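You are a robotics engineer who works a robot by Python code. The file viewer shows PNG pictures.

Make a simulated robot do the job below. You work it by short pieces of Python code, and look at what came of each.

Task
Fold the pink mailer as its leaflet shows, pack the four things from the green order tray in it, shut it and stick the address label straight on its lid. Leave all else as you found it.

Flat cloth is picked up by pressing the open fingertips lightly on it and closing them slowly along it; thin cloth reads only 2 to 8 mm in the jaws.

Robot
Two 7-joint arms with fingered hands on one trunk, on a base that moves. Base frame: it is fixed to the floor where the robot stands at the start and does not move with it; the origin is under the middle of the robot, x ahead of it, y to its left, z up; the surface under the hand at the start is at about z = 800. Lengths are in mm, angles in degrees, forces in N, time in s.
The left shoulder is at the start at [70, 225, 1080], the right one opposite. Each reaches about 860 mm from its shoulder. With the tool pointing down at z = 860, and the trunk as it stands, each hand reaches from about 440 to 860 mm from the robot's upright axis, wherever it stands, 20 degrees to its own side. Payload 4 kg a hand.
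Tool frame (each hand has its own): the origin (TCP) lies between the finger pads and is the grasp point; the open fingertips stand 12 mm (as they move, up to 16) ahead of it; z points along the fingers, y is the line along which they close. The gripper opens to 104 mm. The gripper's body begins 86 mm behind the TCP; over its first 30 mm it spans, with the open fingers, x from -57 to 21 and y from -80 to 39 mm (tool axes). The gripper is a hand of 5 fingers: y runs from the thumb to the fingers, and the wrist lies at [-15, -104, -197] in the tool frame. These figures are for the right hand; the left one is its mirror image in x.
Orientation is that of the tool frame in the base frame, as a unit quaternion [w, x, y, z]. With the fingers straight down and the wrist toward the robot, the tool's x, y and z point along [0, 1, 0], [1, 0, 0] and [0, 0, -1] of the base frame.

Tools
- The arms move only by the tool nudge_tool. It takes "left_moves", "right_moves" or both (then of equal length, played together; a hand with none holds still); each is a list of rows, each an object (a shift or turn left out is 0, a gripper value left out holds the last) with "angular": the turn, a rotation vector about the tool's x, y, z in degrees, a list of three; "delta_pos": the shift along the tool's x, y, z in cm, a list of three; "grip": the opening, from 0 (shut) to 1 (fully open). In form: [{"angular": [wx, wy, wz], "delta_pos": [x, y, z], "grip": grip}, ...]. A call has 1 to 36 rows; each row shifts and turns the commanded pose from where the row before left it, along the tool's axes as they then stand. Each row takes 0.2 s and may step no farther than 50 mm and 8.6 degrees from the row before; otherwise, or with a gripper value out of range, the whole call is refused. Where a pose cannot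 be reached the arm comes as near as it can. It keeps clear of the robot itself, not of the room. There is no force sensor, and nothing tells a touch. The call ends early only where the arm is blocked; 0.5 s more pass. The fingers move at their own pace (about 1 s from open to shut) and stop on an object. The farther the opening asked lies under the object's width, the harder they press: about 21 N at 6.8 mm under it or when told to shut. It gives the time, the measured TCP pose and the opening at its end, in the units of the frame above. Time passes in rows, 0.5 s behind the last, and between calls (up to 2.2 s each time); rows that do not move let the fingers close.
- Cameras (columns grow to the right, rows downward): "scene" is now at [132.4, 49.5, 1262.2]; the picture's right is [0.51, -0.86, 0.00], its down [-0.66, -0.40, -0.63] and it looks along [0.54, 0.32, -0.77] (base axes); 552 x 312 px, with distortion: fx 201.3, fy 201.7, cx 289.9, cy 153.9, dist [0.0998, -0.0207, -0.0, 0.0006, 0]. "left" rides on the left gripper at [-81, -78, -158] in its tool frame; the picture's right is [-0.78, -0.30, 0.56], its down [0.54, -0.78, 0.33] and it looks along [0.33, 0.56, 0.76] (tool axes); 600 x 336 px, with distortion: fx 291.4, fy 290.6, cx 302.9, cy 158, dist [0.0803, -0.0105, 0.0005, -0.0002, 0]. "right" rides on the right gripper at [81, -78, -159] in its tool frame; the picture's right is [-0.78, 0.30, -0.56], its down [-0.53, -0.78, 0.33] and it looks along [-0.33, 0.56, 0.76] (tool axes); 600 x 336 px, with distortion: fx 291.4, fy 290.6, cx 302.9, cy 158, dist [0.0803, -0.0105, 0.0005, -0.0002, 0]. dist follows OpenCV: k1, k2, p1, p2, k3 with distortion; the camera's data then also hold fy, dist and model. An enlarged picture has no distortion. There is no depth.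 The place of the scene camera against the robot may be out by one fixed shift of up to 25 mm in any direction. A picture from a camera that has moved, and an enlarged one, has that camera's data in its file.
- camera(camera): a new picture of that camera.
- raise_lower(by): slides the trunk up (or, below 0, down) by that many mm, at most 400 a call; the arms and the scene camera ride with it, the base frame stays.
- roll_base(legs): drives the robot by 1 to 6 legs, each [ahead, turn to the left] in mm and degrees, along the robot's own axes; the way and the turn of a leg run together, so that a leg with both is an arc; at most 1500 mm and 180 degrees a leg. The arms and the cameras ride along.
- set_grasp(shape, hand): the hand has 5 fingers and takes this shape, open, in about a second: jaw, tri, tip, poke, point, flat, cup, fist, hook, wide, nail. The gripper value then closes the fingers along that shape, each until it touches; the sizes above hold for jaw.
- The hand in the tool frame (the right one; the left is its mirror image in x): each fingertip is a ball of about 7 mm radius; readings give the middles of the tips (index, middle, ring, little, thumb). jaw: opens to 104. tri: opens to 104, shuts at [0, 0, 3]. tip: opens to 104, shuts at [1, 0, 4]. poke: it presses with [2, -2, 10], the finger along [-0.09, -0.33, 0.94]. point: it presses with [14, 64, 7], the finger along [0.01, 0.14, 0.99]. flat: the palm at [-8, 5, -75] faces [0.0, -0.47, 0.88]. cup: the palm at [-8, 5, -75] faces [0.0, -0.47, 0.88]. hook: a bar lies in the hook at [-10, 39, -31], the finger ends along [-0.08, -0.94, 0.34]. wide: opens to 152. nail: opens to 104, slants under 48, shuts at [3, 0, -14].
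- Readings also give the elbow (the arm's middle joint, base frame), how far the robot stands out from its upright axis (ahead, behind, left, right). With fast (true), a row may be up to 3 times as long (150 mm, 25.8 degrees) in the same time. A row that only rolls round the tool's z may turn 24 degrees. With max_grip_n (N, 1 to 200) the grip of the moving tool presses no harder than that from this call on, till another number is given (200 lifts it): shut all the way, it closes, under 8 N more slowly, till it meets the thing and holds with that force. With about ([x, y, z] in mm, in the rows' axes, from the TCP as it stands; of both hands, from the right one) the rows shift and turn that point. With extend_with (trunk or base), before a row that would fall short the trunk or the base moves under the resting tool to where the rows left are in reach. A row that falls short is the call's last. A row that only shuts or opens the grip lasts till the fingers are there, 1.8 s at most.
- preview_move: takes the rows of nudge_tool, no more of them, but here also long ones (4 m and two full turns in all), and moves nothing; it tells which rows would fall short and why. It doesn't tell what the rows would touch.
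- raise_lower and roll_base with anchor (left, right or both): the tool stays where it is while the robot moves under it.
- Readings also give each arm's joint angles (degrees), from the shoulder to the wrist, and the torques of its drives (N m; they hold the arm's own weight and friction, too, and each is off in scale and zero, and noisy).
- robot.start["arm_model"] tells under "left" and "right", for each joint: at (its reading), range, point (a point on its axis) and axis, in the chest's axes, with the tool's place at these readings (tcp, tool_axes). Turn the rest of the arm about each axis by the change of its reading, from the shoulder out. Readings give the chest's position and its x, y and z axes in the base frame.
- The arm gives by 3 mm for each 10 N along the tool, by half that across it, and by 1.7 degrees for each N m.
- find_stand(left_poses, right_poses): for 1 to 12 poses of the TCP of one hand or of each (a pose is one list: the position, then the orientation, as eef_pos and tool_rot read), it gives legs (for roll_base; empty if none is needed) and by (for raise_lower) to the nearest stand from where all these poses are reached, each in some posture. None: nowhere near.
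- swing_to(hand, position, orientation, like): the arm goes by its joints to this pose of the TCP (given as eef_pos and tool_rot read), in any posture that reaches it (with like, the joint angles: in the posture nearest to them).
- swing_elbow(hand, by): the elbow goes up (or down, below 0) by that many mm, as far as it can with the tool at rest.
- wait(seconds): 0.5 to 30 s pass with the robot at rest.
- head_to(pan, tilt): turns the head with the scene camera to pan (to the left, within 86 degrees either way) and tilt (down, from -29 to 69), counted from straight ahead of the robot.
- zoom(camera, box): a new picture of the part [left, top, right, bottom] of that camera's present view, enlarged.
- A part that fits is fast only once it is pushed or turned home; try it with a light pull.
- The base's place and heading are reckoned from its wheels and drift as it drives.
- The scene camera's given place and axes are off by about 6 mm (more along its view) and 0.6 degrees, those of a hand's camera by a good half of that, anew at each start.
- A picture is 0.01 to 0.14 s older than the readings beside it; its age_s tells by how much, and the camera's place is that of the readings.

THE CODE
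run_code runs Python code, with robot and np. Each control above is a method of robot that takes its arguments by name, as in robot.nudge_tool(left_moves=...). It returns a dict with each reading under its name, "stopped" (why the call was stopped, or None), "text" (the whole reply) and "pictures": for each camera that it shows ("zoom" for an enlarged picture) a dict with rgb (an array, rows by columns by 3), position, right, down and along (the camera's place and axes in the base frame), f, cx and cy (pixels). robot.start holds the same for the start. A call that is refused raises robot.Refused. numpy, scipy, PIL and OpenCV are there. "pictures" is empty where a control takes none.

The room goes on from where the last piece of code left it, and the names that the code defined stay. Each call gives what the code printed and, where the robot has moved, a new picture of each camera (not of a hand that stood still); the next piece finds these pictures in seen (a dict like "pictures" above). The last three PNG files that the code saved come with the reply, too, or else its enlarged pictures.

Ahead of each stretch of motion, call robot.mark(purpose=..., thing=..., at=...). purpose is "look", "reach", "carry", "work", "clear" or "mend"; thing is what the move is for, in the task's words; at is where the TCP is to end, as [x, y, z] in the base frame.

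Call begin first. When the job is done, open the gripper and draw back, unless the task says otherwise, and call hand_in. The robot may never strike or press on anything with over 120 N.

Request:
begin()

```text
The code runs in /workdir/runs/start0.
time: 0.0
left_eef_pos: [398.4, 462.0, 1061.8]
left_tool_rot: [-0.001, 0.708, 0.707, 0.0]
left_gripper_width: 103.6
left_shape: jaw
left_fingertips: [[-5.3, 58.4, 2.6], [11.1, 58.5, 4.0], [27.7, 59.9, -0.9], [42.3, 56.7, -19.6], [0.4, -59.3, 2.0]]
left_joint angles: [-10.1, 82.3, 52.5, 114.2, 87.3, -96.8, 18.1]
left_joint torques: [5.24, 12.0, 5.25, -0.74, -0.24, 0.76, 0.21]
left_elbow: [78.0, 556.4, 1048.4]
right_eef_pos: [435.5, 65.3, 1090.1]
right_tool_rot: [0.0, 0.707, 0.707, -0.001]
right_gripper_width: 103.3
right_shape: jaw
right_fingertips: [[6.3, 58.4, 2.9], [-11.7, 59.0, 3.7], [-28.0, 59.4, -0.1], [-43.0, 56.8, -19.0], [-0.3, -59.3, 1.7]]
right_joint angles: [119.2, 9.0, -80.7, 102.4, -95.8, 99.5, -87.6]
right_joint torques: [14.49, 0.53, 7.68, -3.45, -0.8, -0.11, -0.15]
right_elbow: [356.9, -257.4, 1241.8]
trunk travel left (down, up): [-575.0, 365.0]
robot x, y, heading: [0.8, 2.4, -0.1]
stands out: [512.0, 270.0, 618.0, 314.0]
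chest position: [0.2, -0.1, 1080.0]
chest axes: [[1.0, 0.0, -0.0001], [0.0, 1.0, -0.0002], [0.0001, 0.0002, 1.0]]
head pan, tilt: [30.9, 50.7]
at 0 s; pictures: scene, right, left
```

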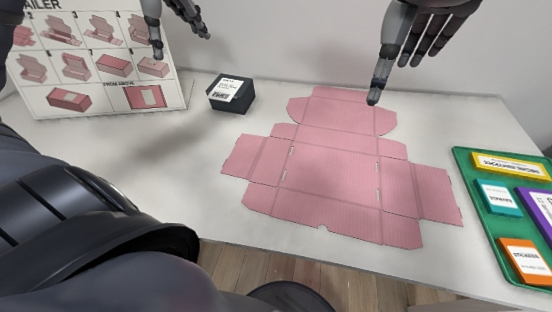

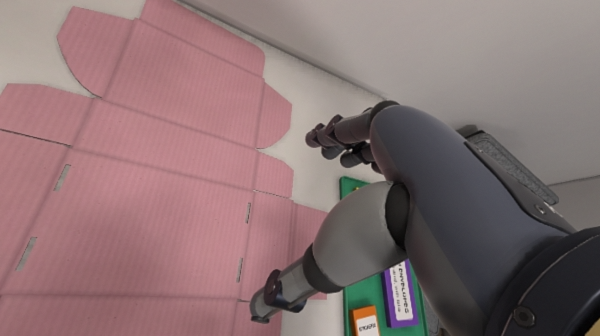

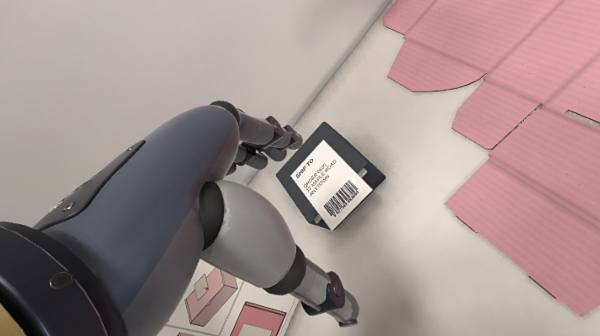

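```python
import numpy as np, cv2
from PIL import Image
print(robot.start.keys())
print(robot.start['arm_model'])
for k,v in robot.start['pictures'].items():
    print(k,{a:(b if a!='rgb' else b.shape) for a,b in v.items()})
z=robot.zoom(camera='scene',box=[0,0,200,125])
print(z['text'])
print({a:(b if a!='rgb' else b.shape) for a,b in z['pictures']['zoom'].items()})
Image.fromarray(z['pictures']['zoom']['rgb']).save('z1.png')
z=robot.zoom(camera='scene',box=[200,70,480,265])
Image.fromarray(z['pictures']['zoom']['rgb']).save('z2.png')
z=robot.zoom(camera='scene',box=[420,120,552,312])
Image.fromarray(z['pictures']['zoom']['rgb']).save('z3.png')
```

```text
dict_keys(['stopped', 'text', 'time', 'left_eef_pos', 'left_tool_rot', 'left_gripper_width', 'left_shape', 'left_fingertips', 'left_joint angles', 'left_joint torques', 'left_elbow', 'right_eef_pos', 'right_tool_rot', 'right_gripper_width', 'right_shape', 'right_fingertips', 'right_joint angles', 'right_joint torques', 'right_elbow', 'trunk travel left (down, up)', 'robot x, y, heading', 'stands out', 'chest position', 'chest axes', 'head pan, tilt', 'pictures', 'arm_model'])
{'left': {'at': [-10.14, 82.27, 52.48, 114.23, 87.26, -96.78, 18.1], 'range': [[-66.0, 170.0], [-23.0, 147.0], [-147.0, 147.0], [2.0, 144.0], [-164.0, 164.0], [-115.0, 115.0], [-172.0, 172.0]], 'point': [[69.8, 154.8, 0.1], [69.8, 224.8, 0.1], [67.5, 322.9, -13.0], [76.8, 553.9, -30.1], [150.1, 542.1, 38.6], [294.0, 476.9, 178.2], [327.1, 476.9, 134.2]], 'axis': [[0.0, -1.0, -0.0002], [0.9844, 0.0, -0.1759], [0.0236, -0.991, 0.1321], [0.6746, -0.0817, -0.7336], [-0.6825, 0.3095, -0.6621], [-0.2486, -0.9502, -0.1879], [-0.6018, -0.0005, 0.7986]], 'slides': [False, False, False, False, False, False, False], 'tcp': [398.4, 462.0, -19.1], 'tool_axes':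 [[0.0005, 1.0, 0.001], [1.0, -0.0005, 0.0], [0.0, 0.001, -1.0]]}, 'right': {'at': [119.24, 8.98, -80.68, 102.45, -95.83, 99.51, -87.63], 'range': [[-66.0, 170.0], [-23.0, 147.0], [-147.0, 147.0], [2.0, 144.0], [-164.0, 164.0], [-115.0, 115.0], [-172.0, 172.0]], 'point': [[69.8, -155.2, 0.0], [69.8, -225.2, 0.0], [155.2, -240.7, 47.8], [355.4, -257.3, 163.6], [359.3, -158.4, 184.6], [331.6, 49.3, 207.3], [364.7, 49.3, 163.4]], 'axis': [[0.0, -1.0, -0.0002], [0.4886, 0.0002, -0.8725], [0.8618, -0.1562, 0.4826], [-0.5042, -0.1602, 0.8486], [-0.1318, 0.9854, 0.1077], [-0.7979, -0.041, -0.6014], [0.6019, 0.0001, -0.7985]], 'slides': [False, False, False, False, False, False, False], 'tcp': [436.0, 64.4, 10.1], 'tool_axes': [[0.0002, 1.0, 0.0002], [1.0, -0.0002, 0.0002], [0.0002, 0.0002, -1.0]]}}
scene {'position': array([ 132.4,   49.5, 1262.2]), 'right': array([ 5.134e-01, -8.582e-01,  1.000e-04]), 'down': array([-0.6643, -0.3975, -0.633 ]), 'along': array([ 0.5433,  0.3249, -0.7741]), 'f': 201.3, 'cx': 289.9, 'cy': 153.9, 'fy': 201.7, 'dist': array([ 0.0998, -0.0207, -0.    ,  0.0006,  0.    ]), 'model': 'radial', 'age_s': 0.055, 'rgb': (312, 552, 3)}
right {'position': array([ 358.1,  146.3, 1249.4]), 'right': array([ 0.2953, -0.776 ,  0.5572]), 'down': array([-0.7771, -0.5344, -0.3323]), 'along': array([ 0.5556, -0.3349, -0.7609]), 'f': 291.4, 'cx': 302.9, 'cy': 158.0, 'fy': 290.6, 'dist': array([ 0.0803, -0.0105,  0.0005, -0.0002,  0.    ]), 'model': 'radial', 'age_s': 0.026, 'rgb': (336, 600, 3)}
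left {'position': array([ 321. ,  381.7, 1219.5]), 'right': array([-0.2976, -0.776 , -0.5561]), 'down': array([-0.7773,  0.5351, -0.3308]), 'along': array([ 0.5543,  0.3338, -0.7624]), 'f': 291.4, 'cx': 302.9, 'cy': 158.0, 'fy': 290.6, 'dist': array([ 0.0803, -0.0105,  0.0005, -0.0002,  0.    ]), 'model': 'radial', 'age_s': 0.025, 'rgb': (336, 600, 3)}
2.64 times; it has an f, cx and cy of its own
{'position': array([ 132.4,   49.5, 1262.2]), 'right': array([ 5.134e-01, -8.582e-01,  1.000e-04]), 'down': array([-0.6643, -0.3975, -0.633 ]), 'along': array([ 0.5433,  0.3249, -0.7741]), 'f': 532.0, 'cx': 702.0, 'cy': 383.2, 'age_s': 0.055, 'rgb': (315, 552, 3)}
at 0 s; pictures: z1.png, z2.png, z3.png
```

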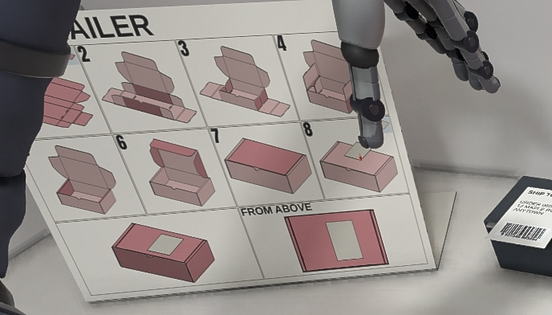

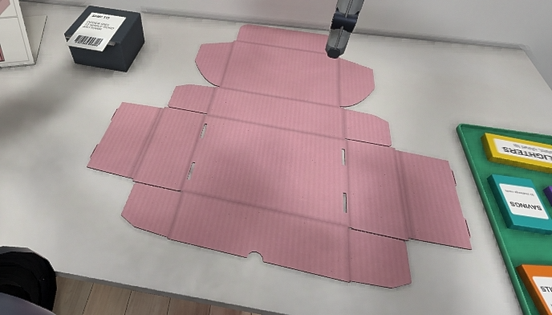

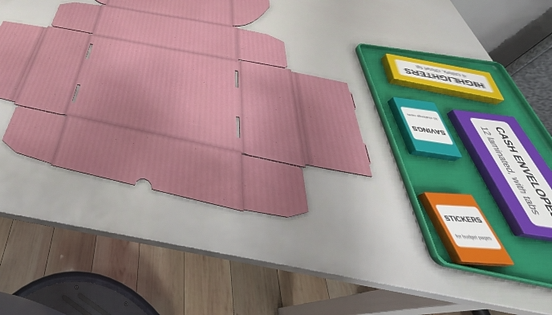

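```python
def Z(box,name,cam='scene',scale=2):
    z=robot.zoom(camera=cam,box=box)
    p=z['pictures']['zoom']
    im=Image.fromarray(p['rgb'])
    if scale!=1: im=im.resize((im.width*scale,im.height*scale),Image.LANCZOS)
    im.save(name)
    return p
Z([5,5,100,60],'z1.png');Z([80,5,175,60],'z2.png');Z([10,45,105,100],'z3.png')
```

```text
at 0 s; pictures: z1.png, z2.png, z3.png
```

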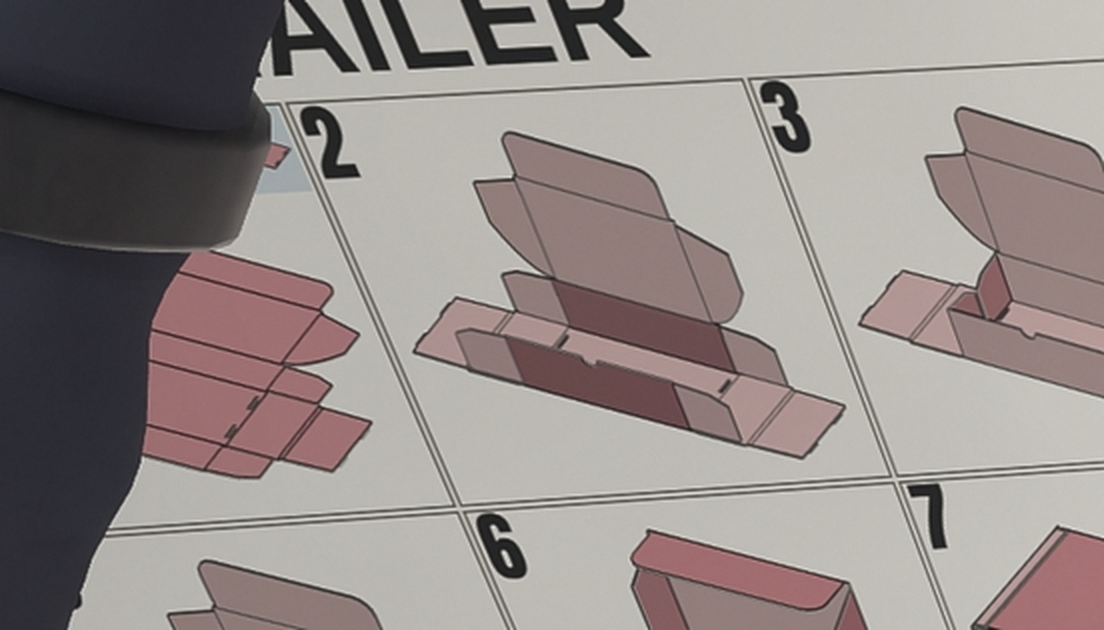

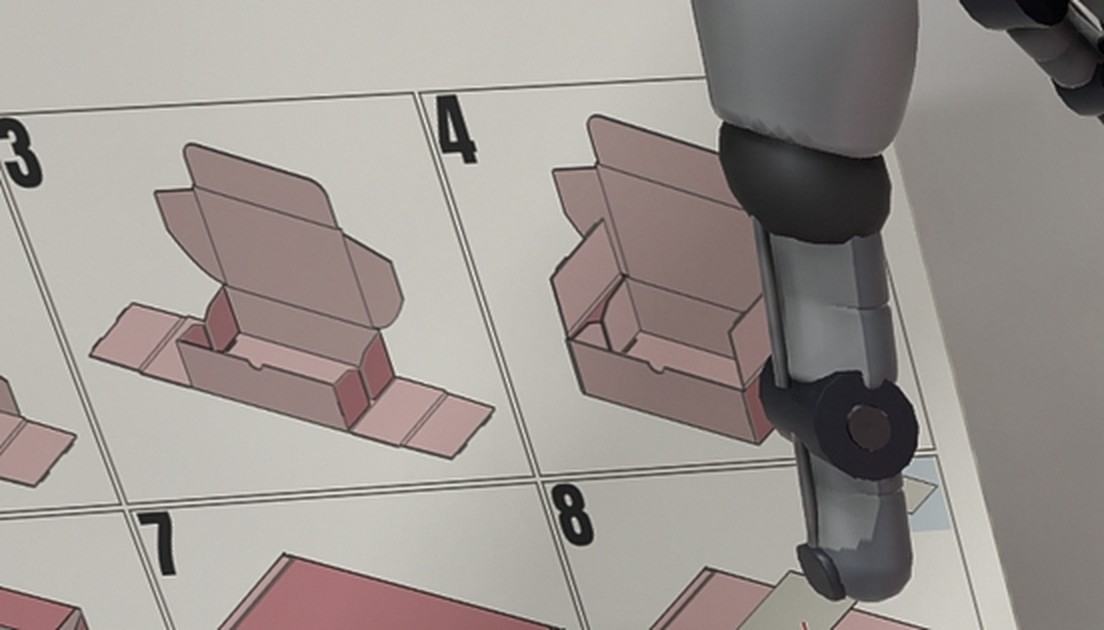

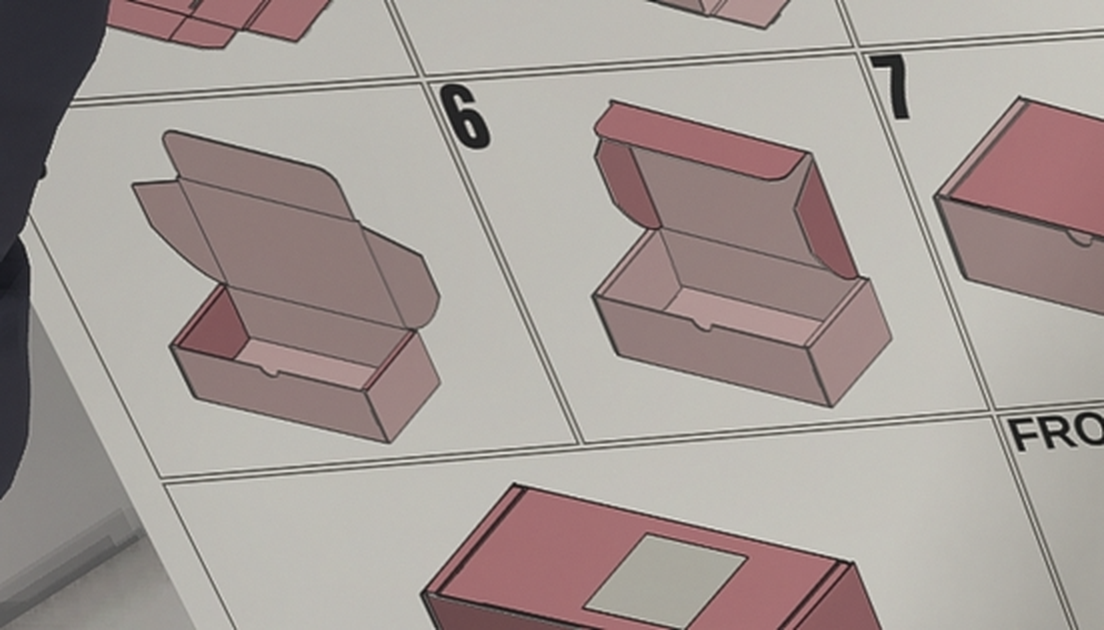

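```python
Z([90,45,185,115],'z1.png');Z([30,70,125,125],'z2.png');Z([190,65,280,120],'z3.png')
```

```text
at 0 s; pictures: z1.png, z2.png, z3.png
```

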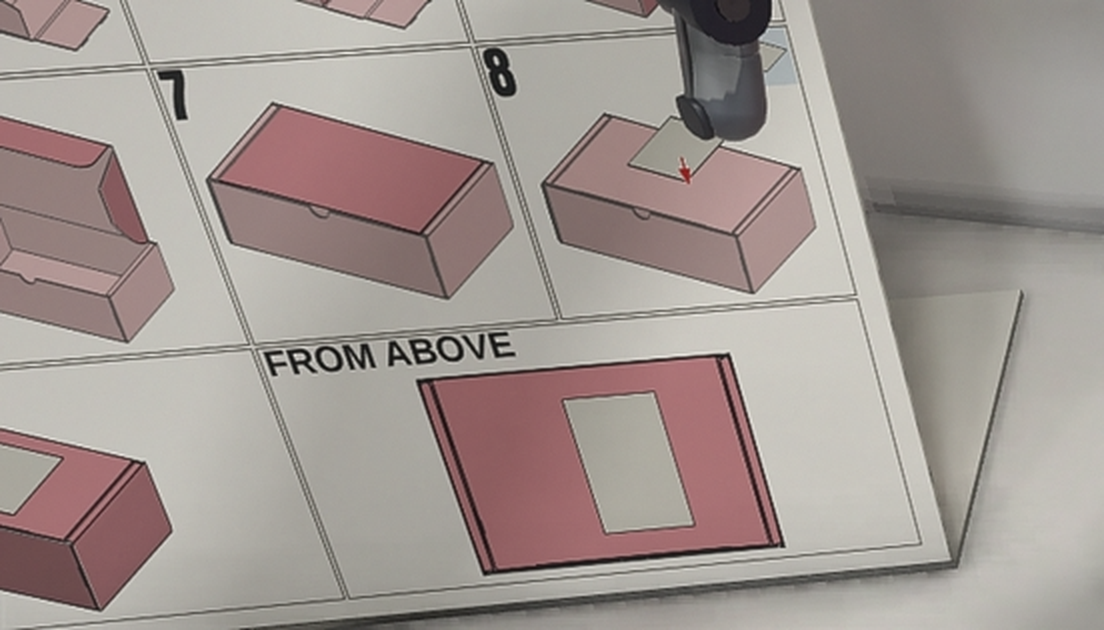

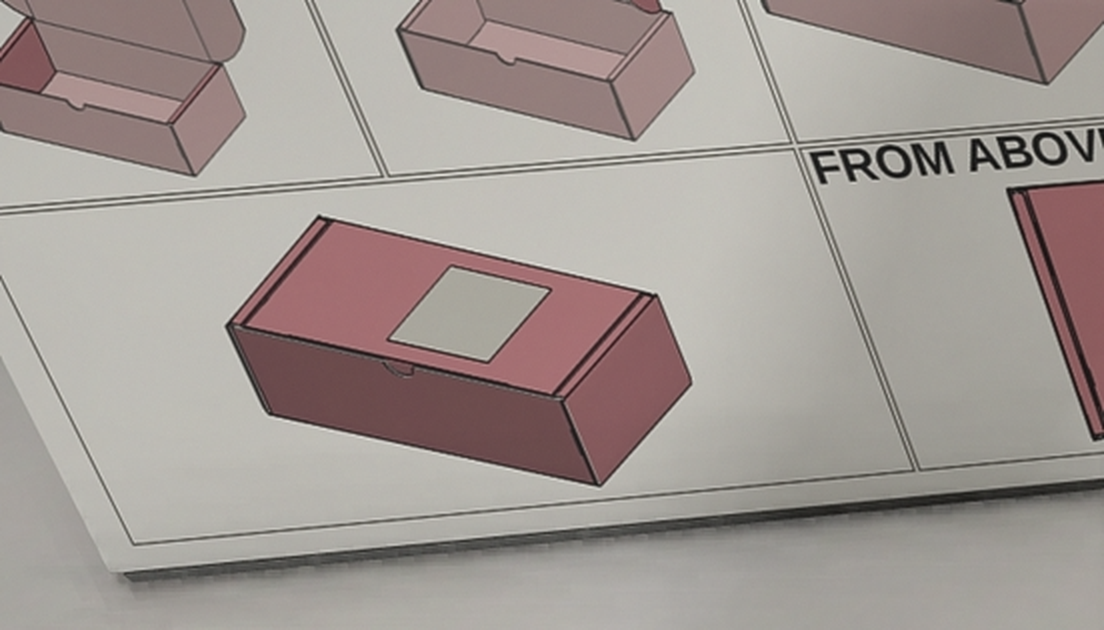

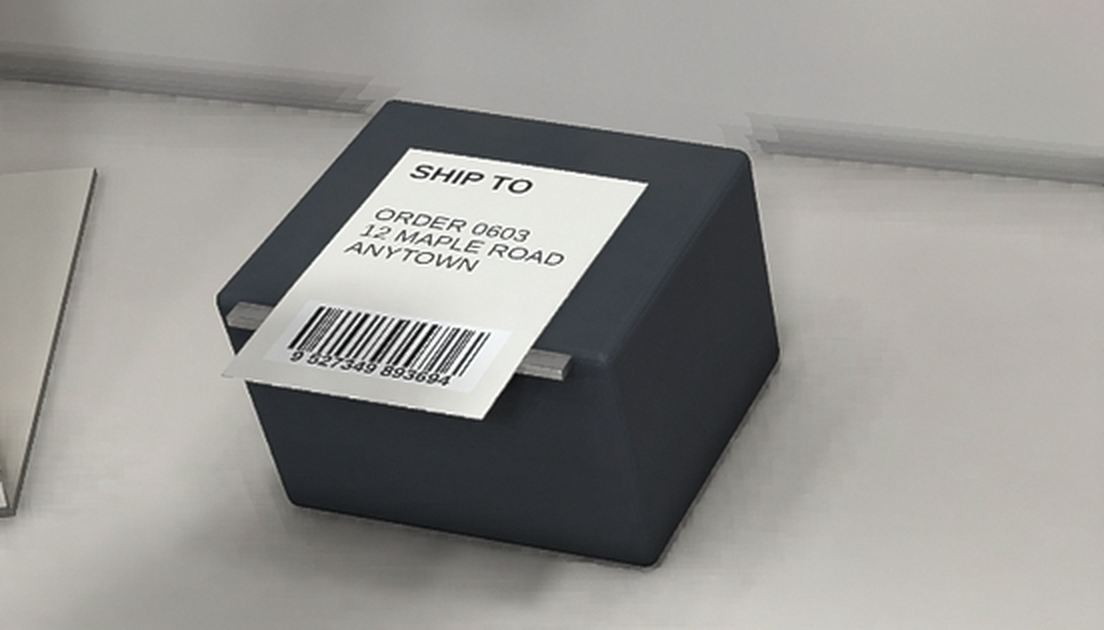

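```python
from scipy.spatial.transform import Rotation as Rot
def cam_R(p): return np.array([p['right'],p['down'],p['along']],float)
def proj(p,P):
    P=np.asarray(P,float); sh=P.shape[:-1]
    X=(P.reshape(-1,3)-p['position'])@cam_R(p).T
    x=X[:,0]/X[:,2]; y=X[:,1]/X[:,2]
    if p.get('dist') is not None:
        k1,k2,p1,p2,k3=p['dist']; r2=x*x+y*y
        s=1+k1*r2+k2*r2**2+k3*r2**3
        bad=r2>3.0
        x,y=x*s+2*p1*x*y+p2*(r2+2*x*x), y*s+p1*(r2+2*y*y)+2*p2*x*y
        x[bad]=1e3
    x[X[:,2]<=0]=1e3
    return np.stack([p['cx']+p['f']*x,p['cy']+p.get('fy',p['f'])*y],-1).reshape(sh+(2,))
def ray(p,uv):
    x=(uv[0]-p['cx'])/p['f']; y=(uv[1]-p['cy'])/p.get('fy',p['f'])
    if p.get('dist') is not None:
        k1,k2,p1,p2,k3=p['dist']; x0,y0=x,y
        for i in range(40):
            r2=x*x+y*y; s=1+k1*r2+k2*r2**2+k3*r2**3
            x,y=(x0-2*p1*x*y-p2*(r2+2*x*x))/s,(y0-p1*(r2+2*y*y)-2*p2*x*y)/s
    d=np.array([x,y,1.])@cam_R(p); return d/np.linalg.norm(d)
def onz(p,uv,z):
    d=ray(p,uv); return p['position']+d*(z-p['position'][2])/d[2]
def tri(obs):
    A=np.zeros((3,3));b=np.zeros(3)
    for p,uv in obs:
        d=ray(p,uv);M=np.eye(3)-np.outer(d,d);A+=M;b+=M@p['position']
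    X=np.linalg.solve(A,b)
    return X,[float(np.linalg.norm(np.cross(ray(p,uv),X-p['position']))) for p,uv in obs]
def ortho(p,z,xr,yr,s=2,grid=50):
    xs=np.arange(xr[1],xr[0],-1/s); ys=np.arange(yr[1],yr[0],-1/s)
    X,Y=np.meshgrid(xs,ys,indexing='ij')
    uv=proj(p,np.stack([X,Y,np.full_like(X,z)],-1)).astype(np.float32)
    im=cv2.remap(p['rgb'],uv[...,0],uv[...,1],cv2.INTER_CUBIC)
    return im
def addgrid(im,xr,yr,s,grid=50):
    im=im.copy()
    for x in range(int(np.ceil(xr[0]/grid))*grid,int(xr[1]),grid):
        r=int(round((xr[1]-x)*s)); ov=im.copy(); cv2.line(ov,(0,r),(im.shape[1],r),(0,0,255),1); im=cv2.addWeighted(im,.7,ov,.3,0); cv2.putText(im,str(x),(2,r-2),0,.45,(0,0,255),1)
    for y in range(int(np.ceil(yr[0]/grid))*grid,int(yr[1]),grid):
        c=int(round((yr[1]-y)*s)); ov=im.copy(); cv2.line(ov,(c,0),(c,im.shape[0]),(0,0,255),1); im=cv2.addWeighted(im,.7,ov,.3,0); cv2.putText(im,str(y),(c+2,12),0,.45,(0,0,255),1)
    return im
def save(im,name): Image.fromarray(im).save(name)
S0=robot.start['pictures']
def zoomtiles(cam,box,nx,ny):
    out=[]
    xs=np.linspace(box[0],box[2],nx+1); ys=np.linspace(box[1],box[3],ny+1)
    for i in range(nx):
        for j in range(ny):
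            out.append(robot.zoom(camera=cam,box=[int(max(0,xs[i]-4)),int(max(0,ys[j]-4)),int(min(552 if cam=='scene' else 600,xs[i+1]+4)),int(min(312 if cam=='scene' else 336,ys[j+1]+4))])['pictures']['zoom'])
    return out
def mosaic(tiles,z,xr,yr,s=2):
    xs=np.arange(xr[1],xr[0],-1/s); ys=np.arange(yr[1],yr[0],-1/s)
    X,Y=np.meshgrid(xs,ys,indexing='ij'); P=np.stack([X,Y,np.full_like(X,z)],-1)
    out=np.zeros(X.shape+(3,),np.uint8); best=np.full(X.shape,0.)
    for p in tiles:
        uv=proj(p,P).astype(np.float32); h,w=p['rgb'].shape[:2]
        m=np.minimum(np.minimum(uv[...,0],w-1-uv[...,0]),np.minimum(uv[...,1],h-1-uv[...,1]))
        im=cv2.remap(p['rgb'],uv[...,0],uv[...,1],cv2.INTER_CUBIC)
        k=m>best; out[k]=im[k]; best[k]=m[k]
    return out
T0=zoomtiles('scene',[210,75,475,260],3,3)
TR0=zoomtiles('right',[0,0,345,336],3,4)
xr=(250,750);yr=(-200,420)
save(addgrid(mosaic(T0,800,xr,yr,2),xr,yr,2),'o1.png')
save(addgrid(mosaic(TR0,800,xr,yr,2),xr,yr,2),'o2.png')
save(addgrid(ortho(S0['left'],800,xr,(100,720),2),xr,(100,720),2),'o3.png')
```

```text
at 0 s; pictures: o1.png, o2.png, o3.png
```

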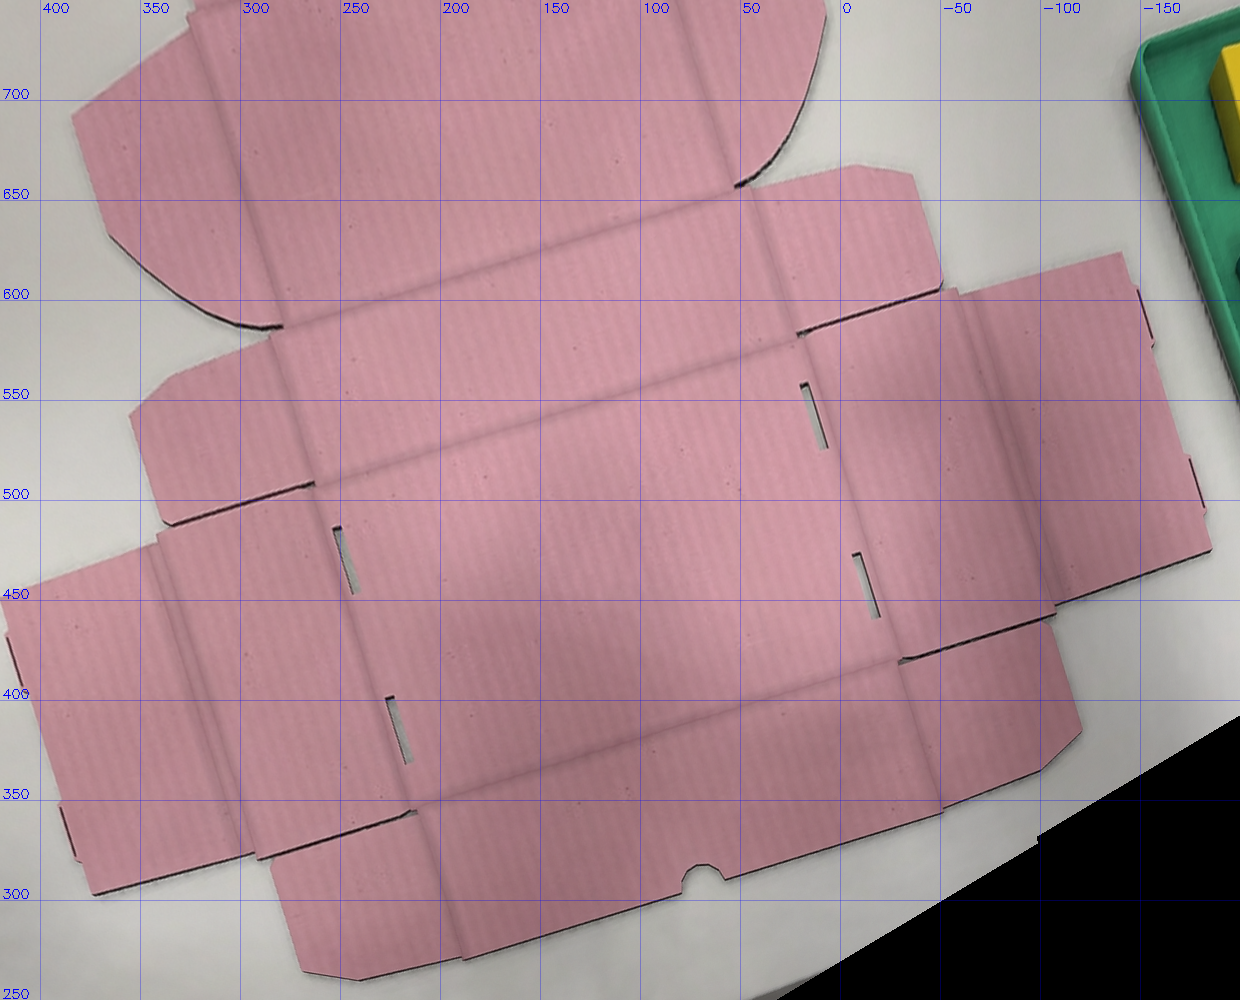

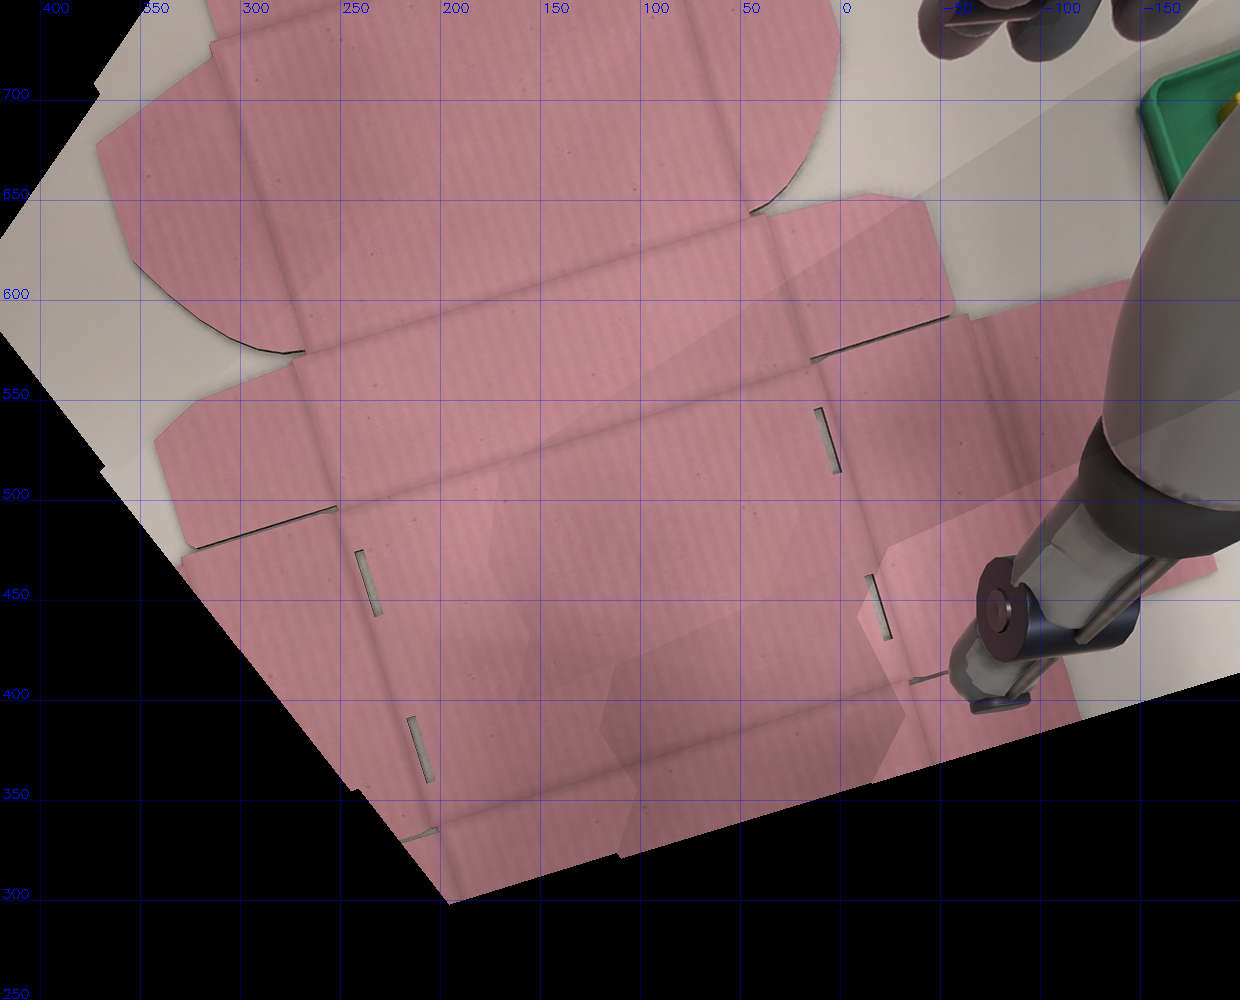

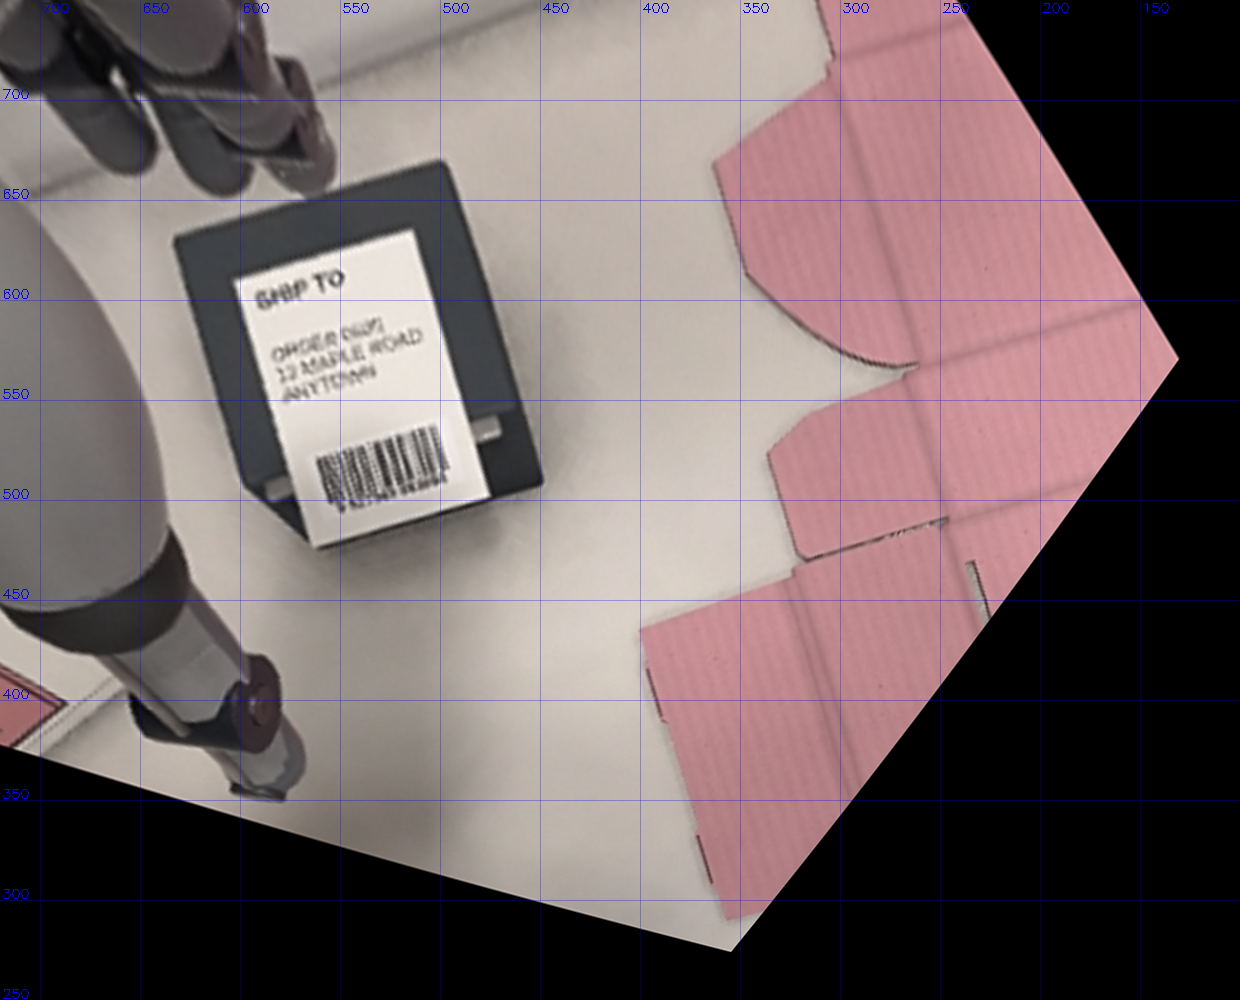

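```python
robot.mark(purpose='look',thing='green order tray')
r=robot.head_to(pan=-25,tilt=52)
print(r['text'])
S1=robot.camera(camera='scene')['pictures']['scene']
T1=zoomtiles('scene',[0,0,552,312],4,4)
xr=(100,950);yr=(-700,500)
save(addgrid(mosaic(T1,800,xr,yr,1),xr,yr,1,100),'o1.png')
```

```text
time: 1.6
left_eef_pos: [398.4, 462.0, 1061.8]
left_tool_rot: [-0.001, 0.708, 0.707, 0.0]
left_gripper_width: 103.6
left_shape: jaw
left_fingertips: [[-5.3, 58.4, 2.6], [11.1, 58.5, 4.0], [27.7, 59.9, -0.9], [42.3, 56.7, -19.6], [0.4, -59.3, 2.0]]
left_joint angles: [-10.1, 82.3, 52.5, 114.2, 87.3, -96.8, 18.1]
left_joint torques: [5.41, 12.68, 5.04, -0.68, -0.2, 0.73, 0.18]
left_elbow: [78.0, 556.4, 1048.4]
right_eef_pos: [435.5, 65.3, 1090.1]
right_tool_rot: [0.0, 0.707, 0.707, -0.001]
right_gripper_width: 103.3
right_shape: jaw
right_fingertips: [[6.3, 58.4, 2.9], [-11.7, 59.0, 3.7], [-28.0, 59.4, -0.1], [-43.0, 56.8, -19.0], [-0.3, -59.3, 1.7]]
right_joint angles: [119.2, 9.0, -80.7, 102.4, -95.8, 99.5, -87.6]
right_joint torques: [13.99, 0.63, 7.48, -3.41, -0.85, -0.11, -0.18]
right_elbow: [356.9, -257.4, 1241.8]
trunk travel left (down, up): [-575.0, 365.0]
robot x, y, heading: [0.8, 2.4, -0.1]
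stands out: [512.0, 270.0, 618.0, 314.0]
chest position: [0.1, -0.1, 1080.0]
chest axes: [[1.0, 0.0, -0.0001], [0.0, 1.0, -0.0002], [0.0001, 0.0002, 1.0]]
head pan, tilt: [-24.9, 52.0]
at 2 s; pictures: scene, o1.png
```

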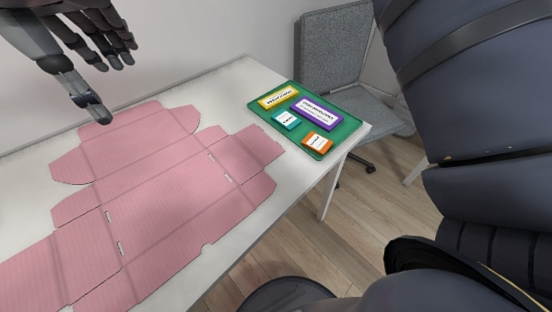

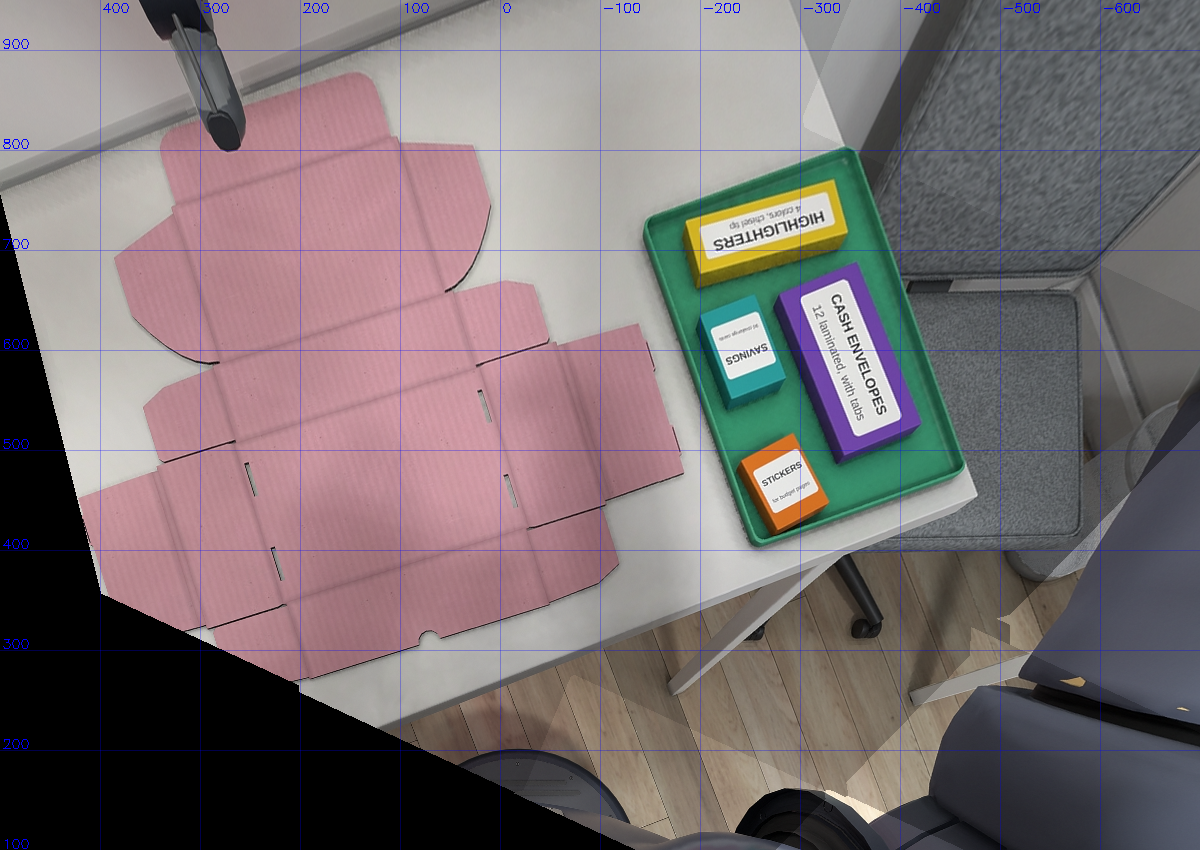

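```python
Z([190,165,290,255],'z1.png');Z([55,70,150,130],'z2.png');Z([235,250,335,330],'z3.png',cam='right')
```

```text
at 2 s; pictures: z1.png, z2.png, z3.png
```

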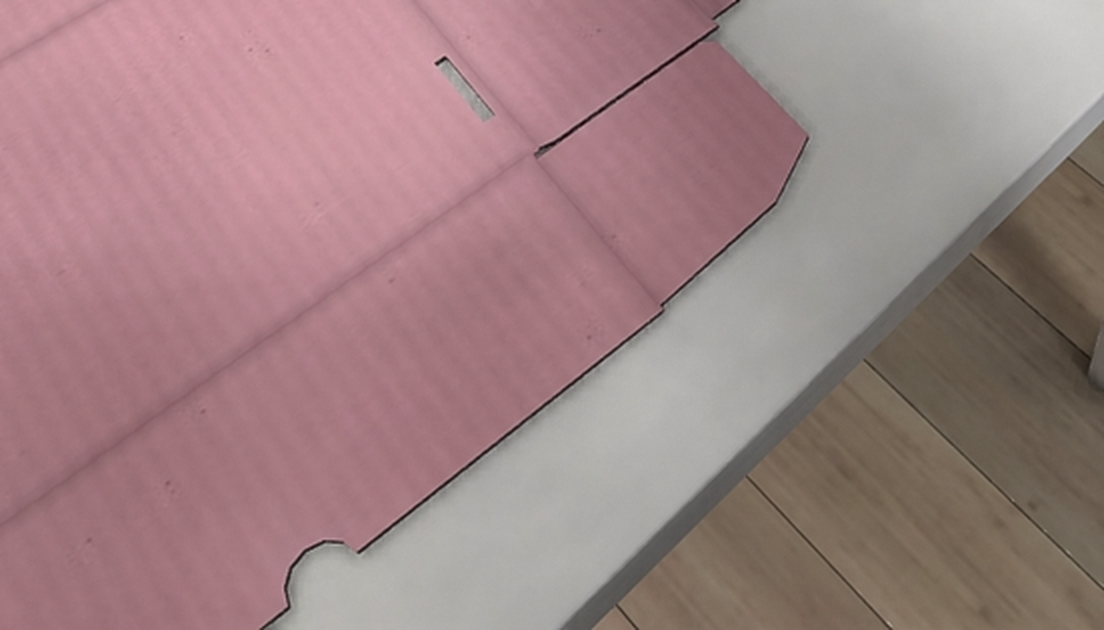

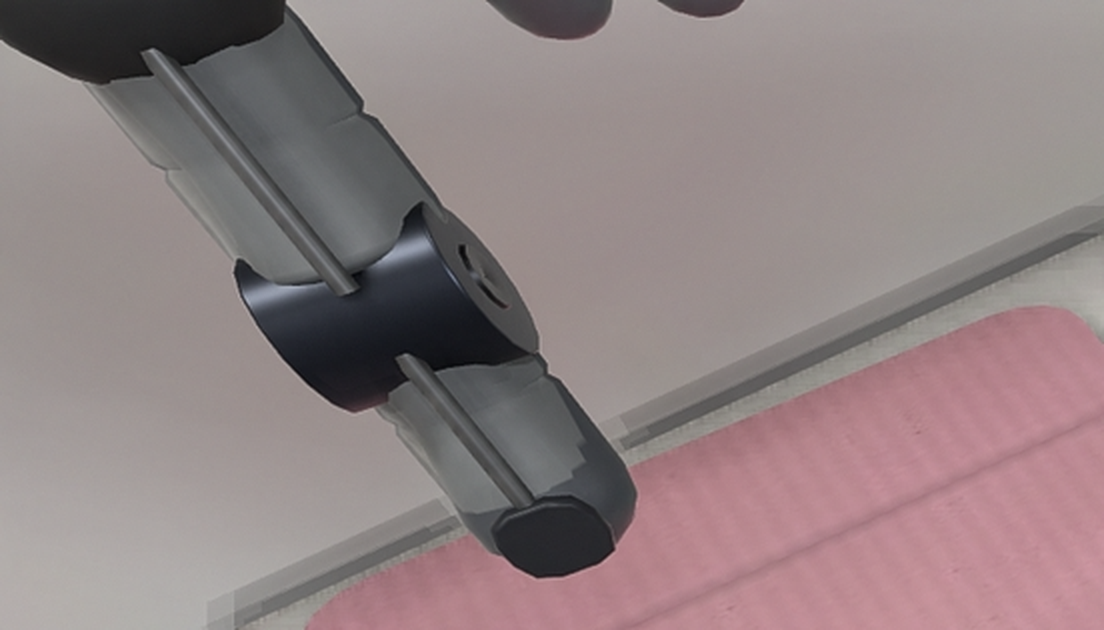

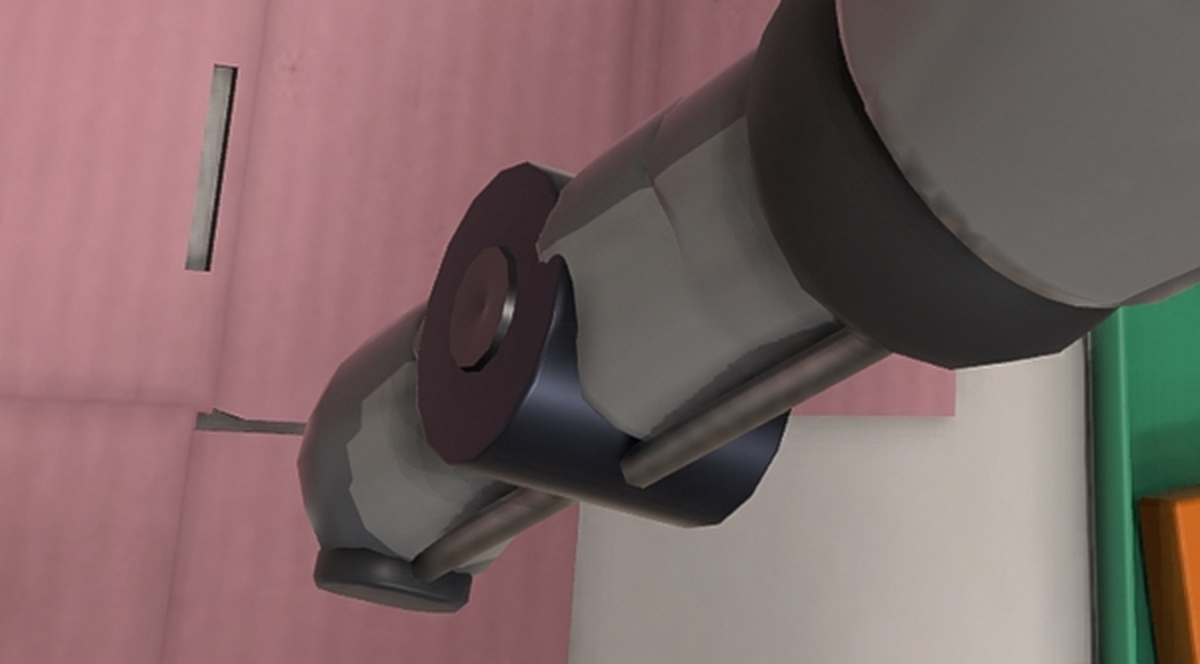

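```python
Z([200,110,296,170],'z1.png');Z([290,110,390,180],'z2.png',cam='right');Z([430,180,600,325],'z3.png',cam='left')
```

```text
at 2 s; pictures: z1.png, z2.png, z3.png
```

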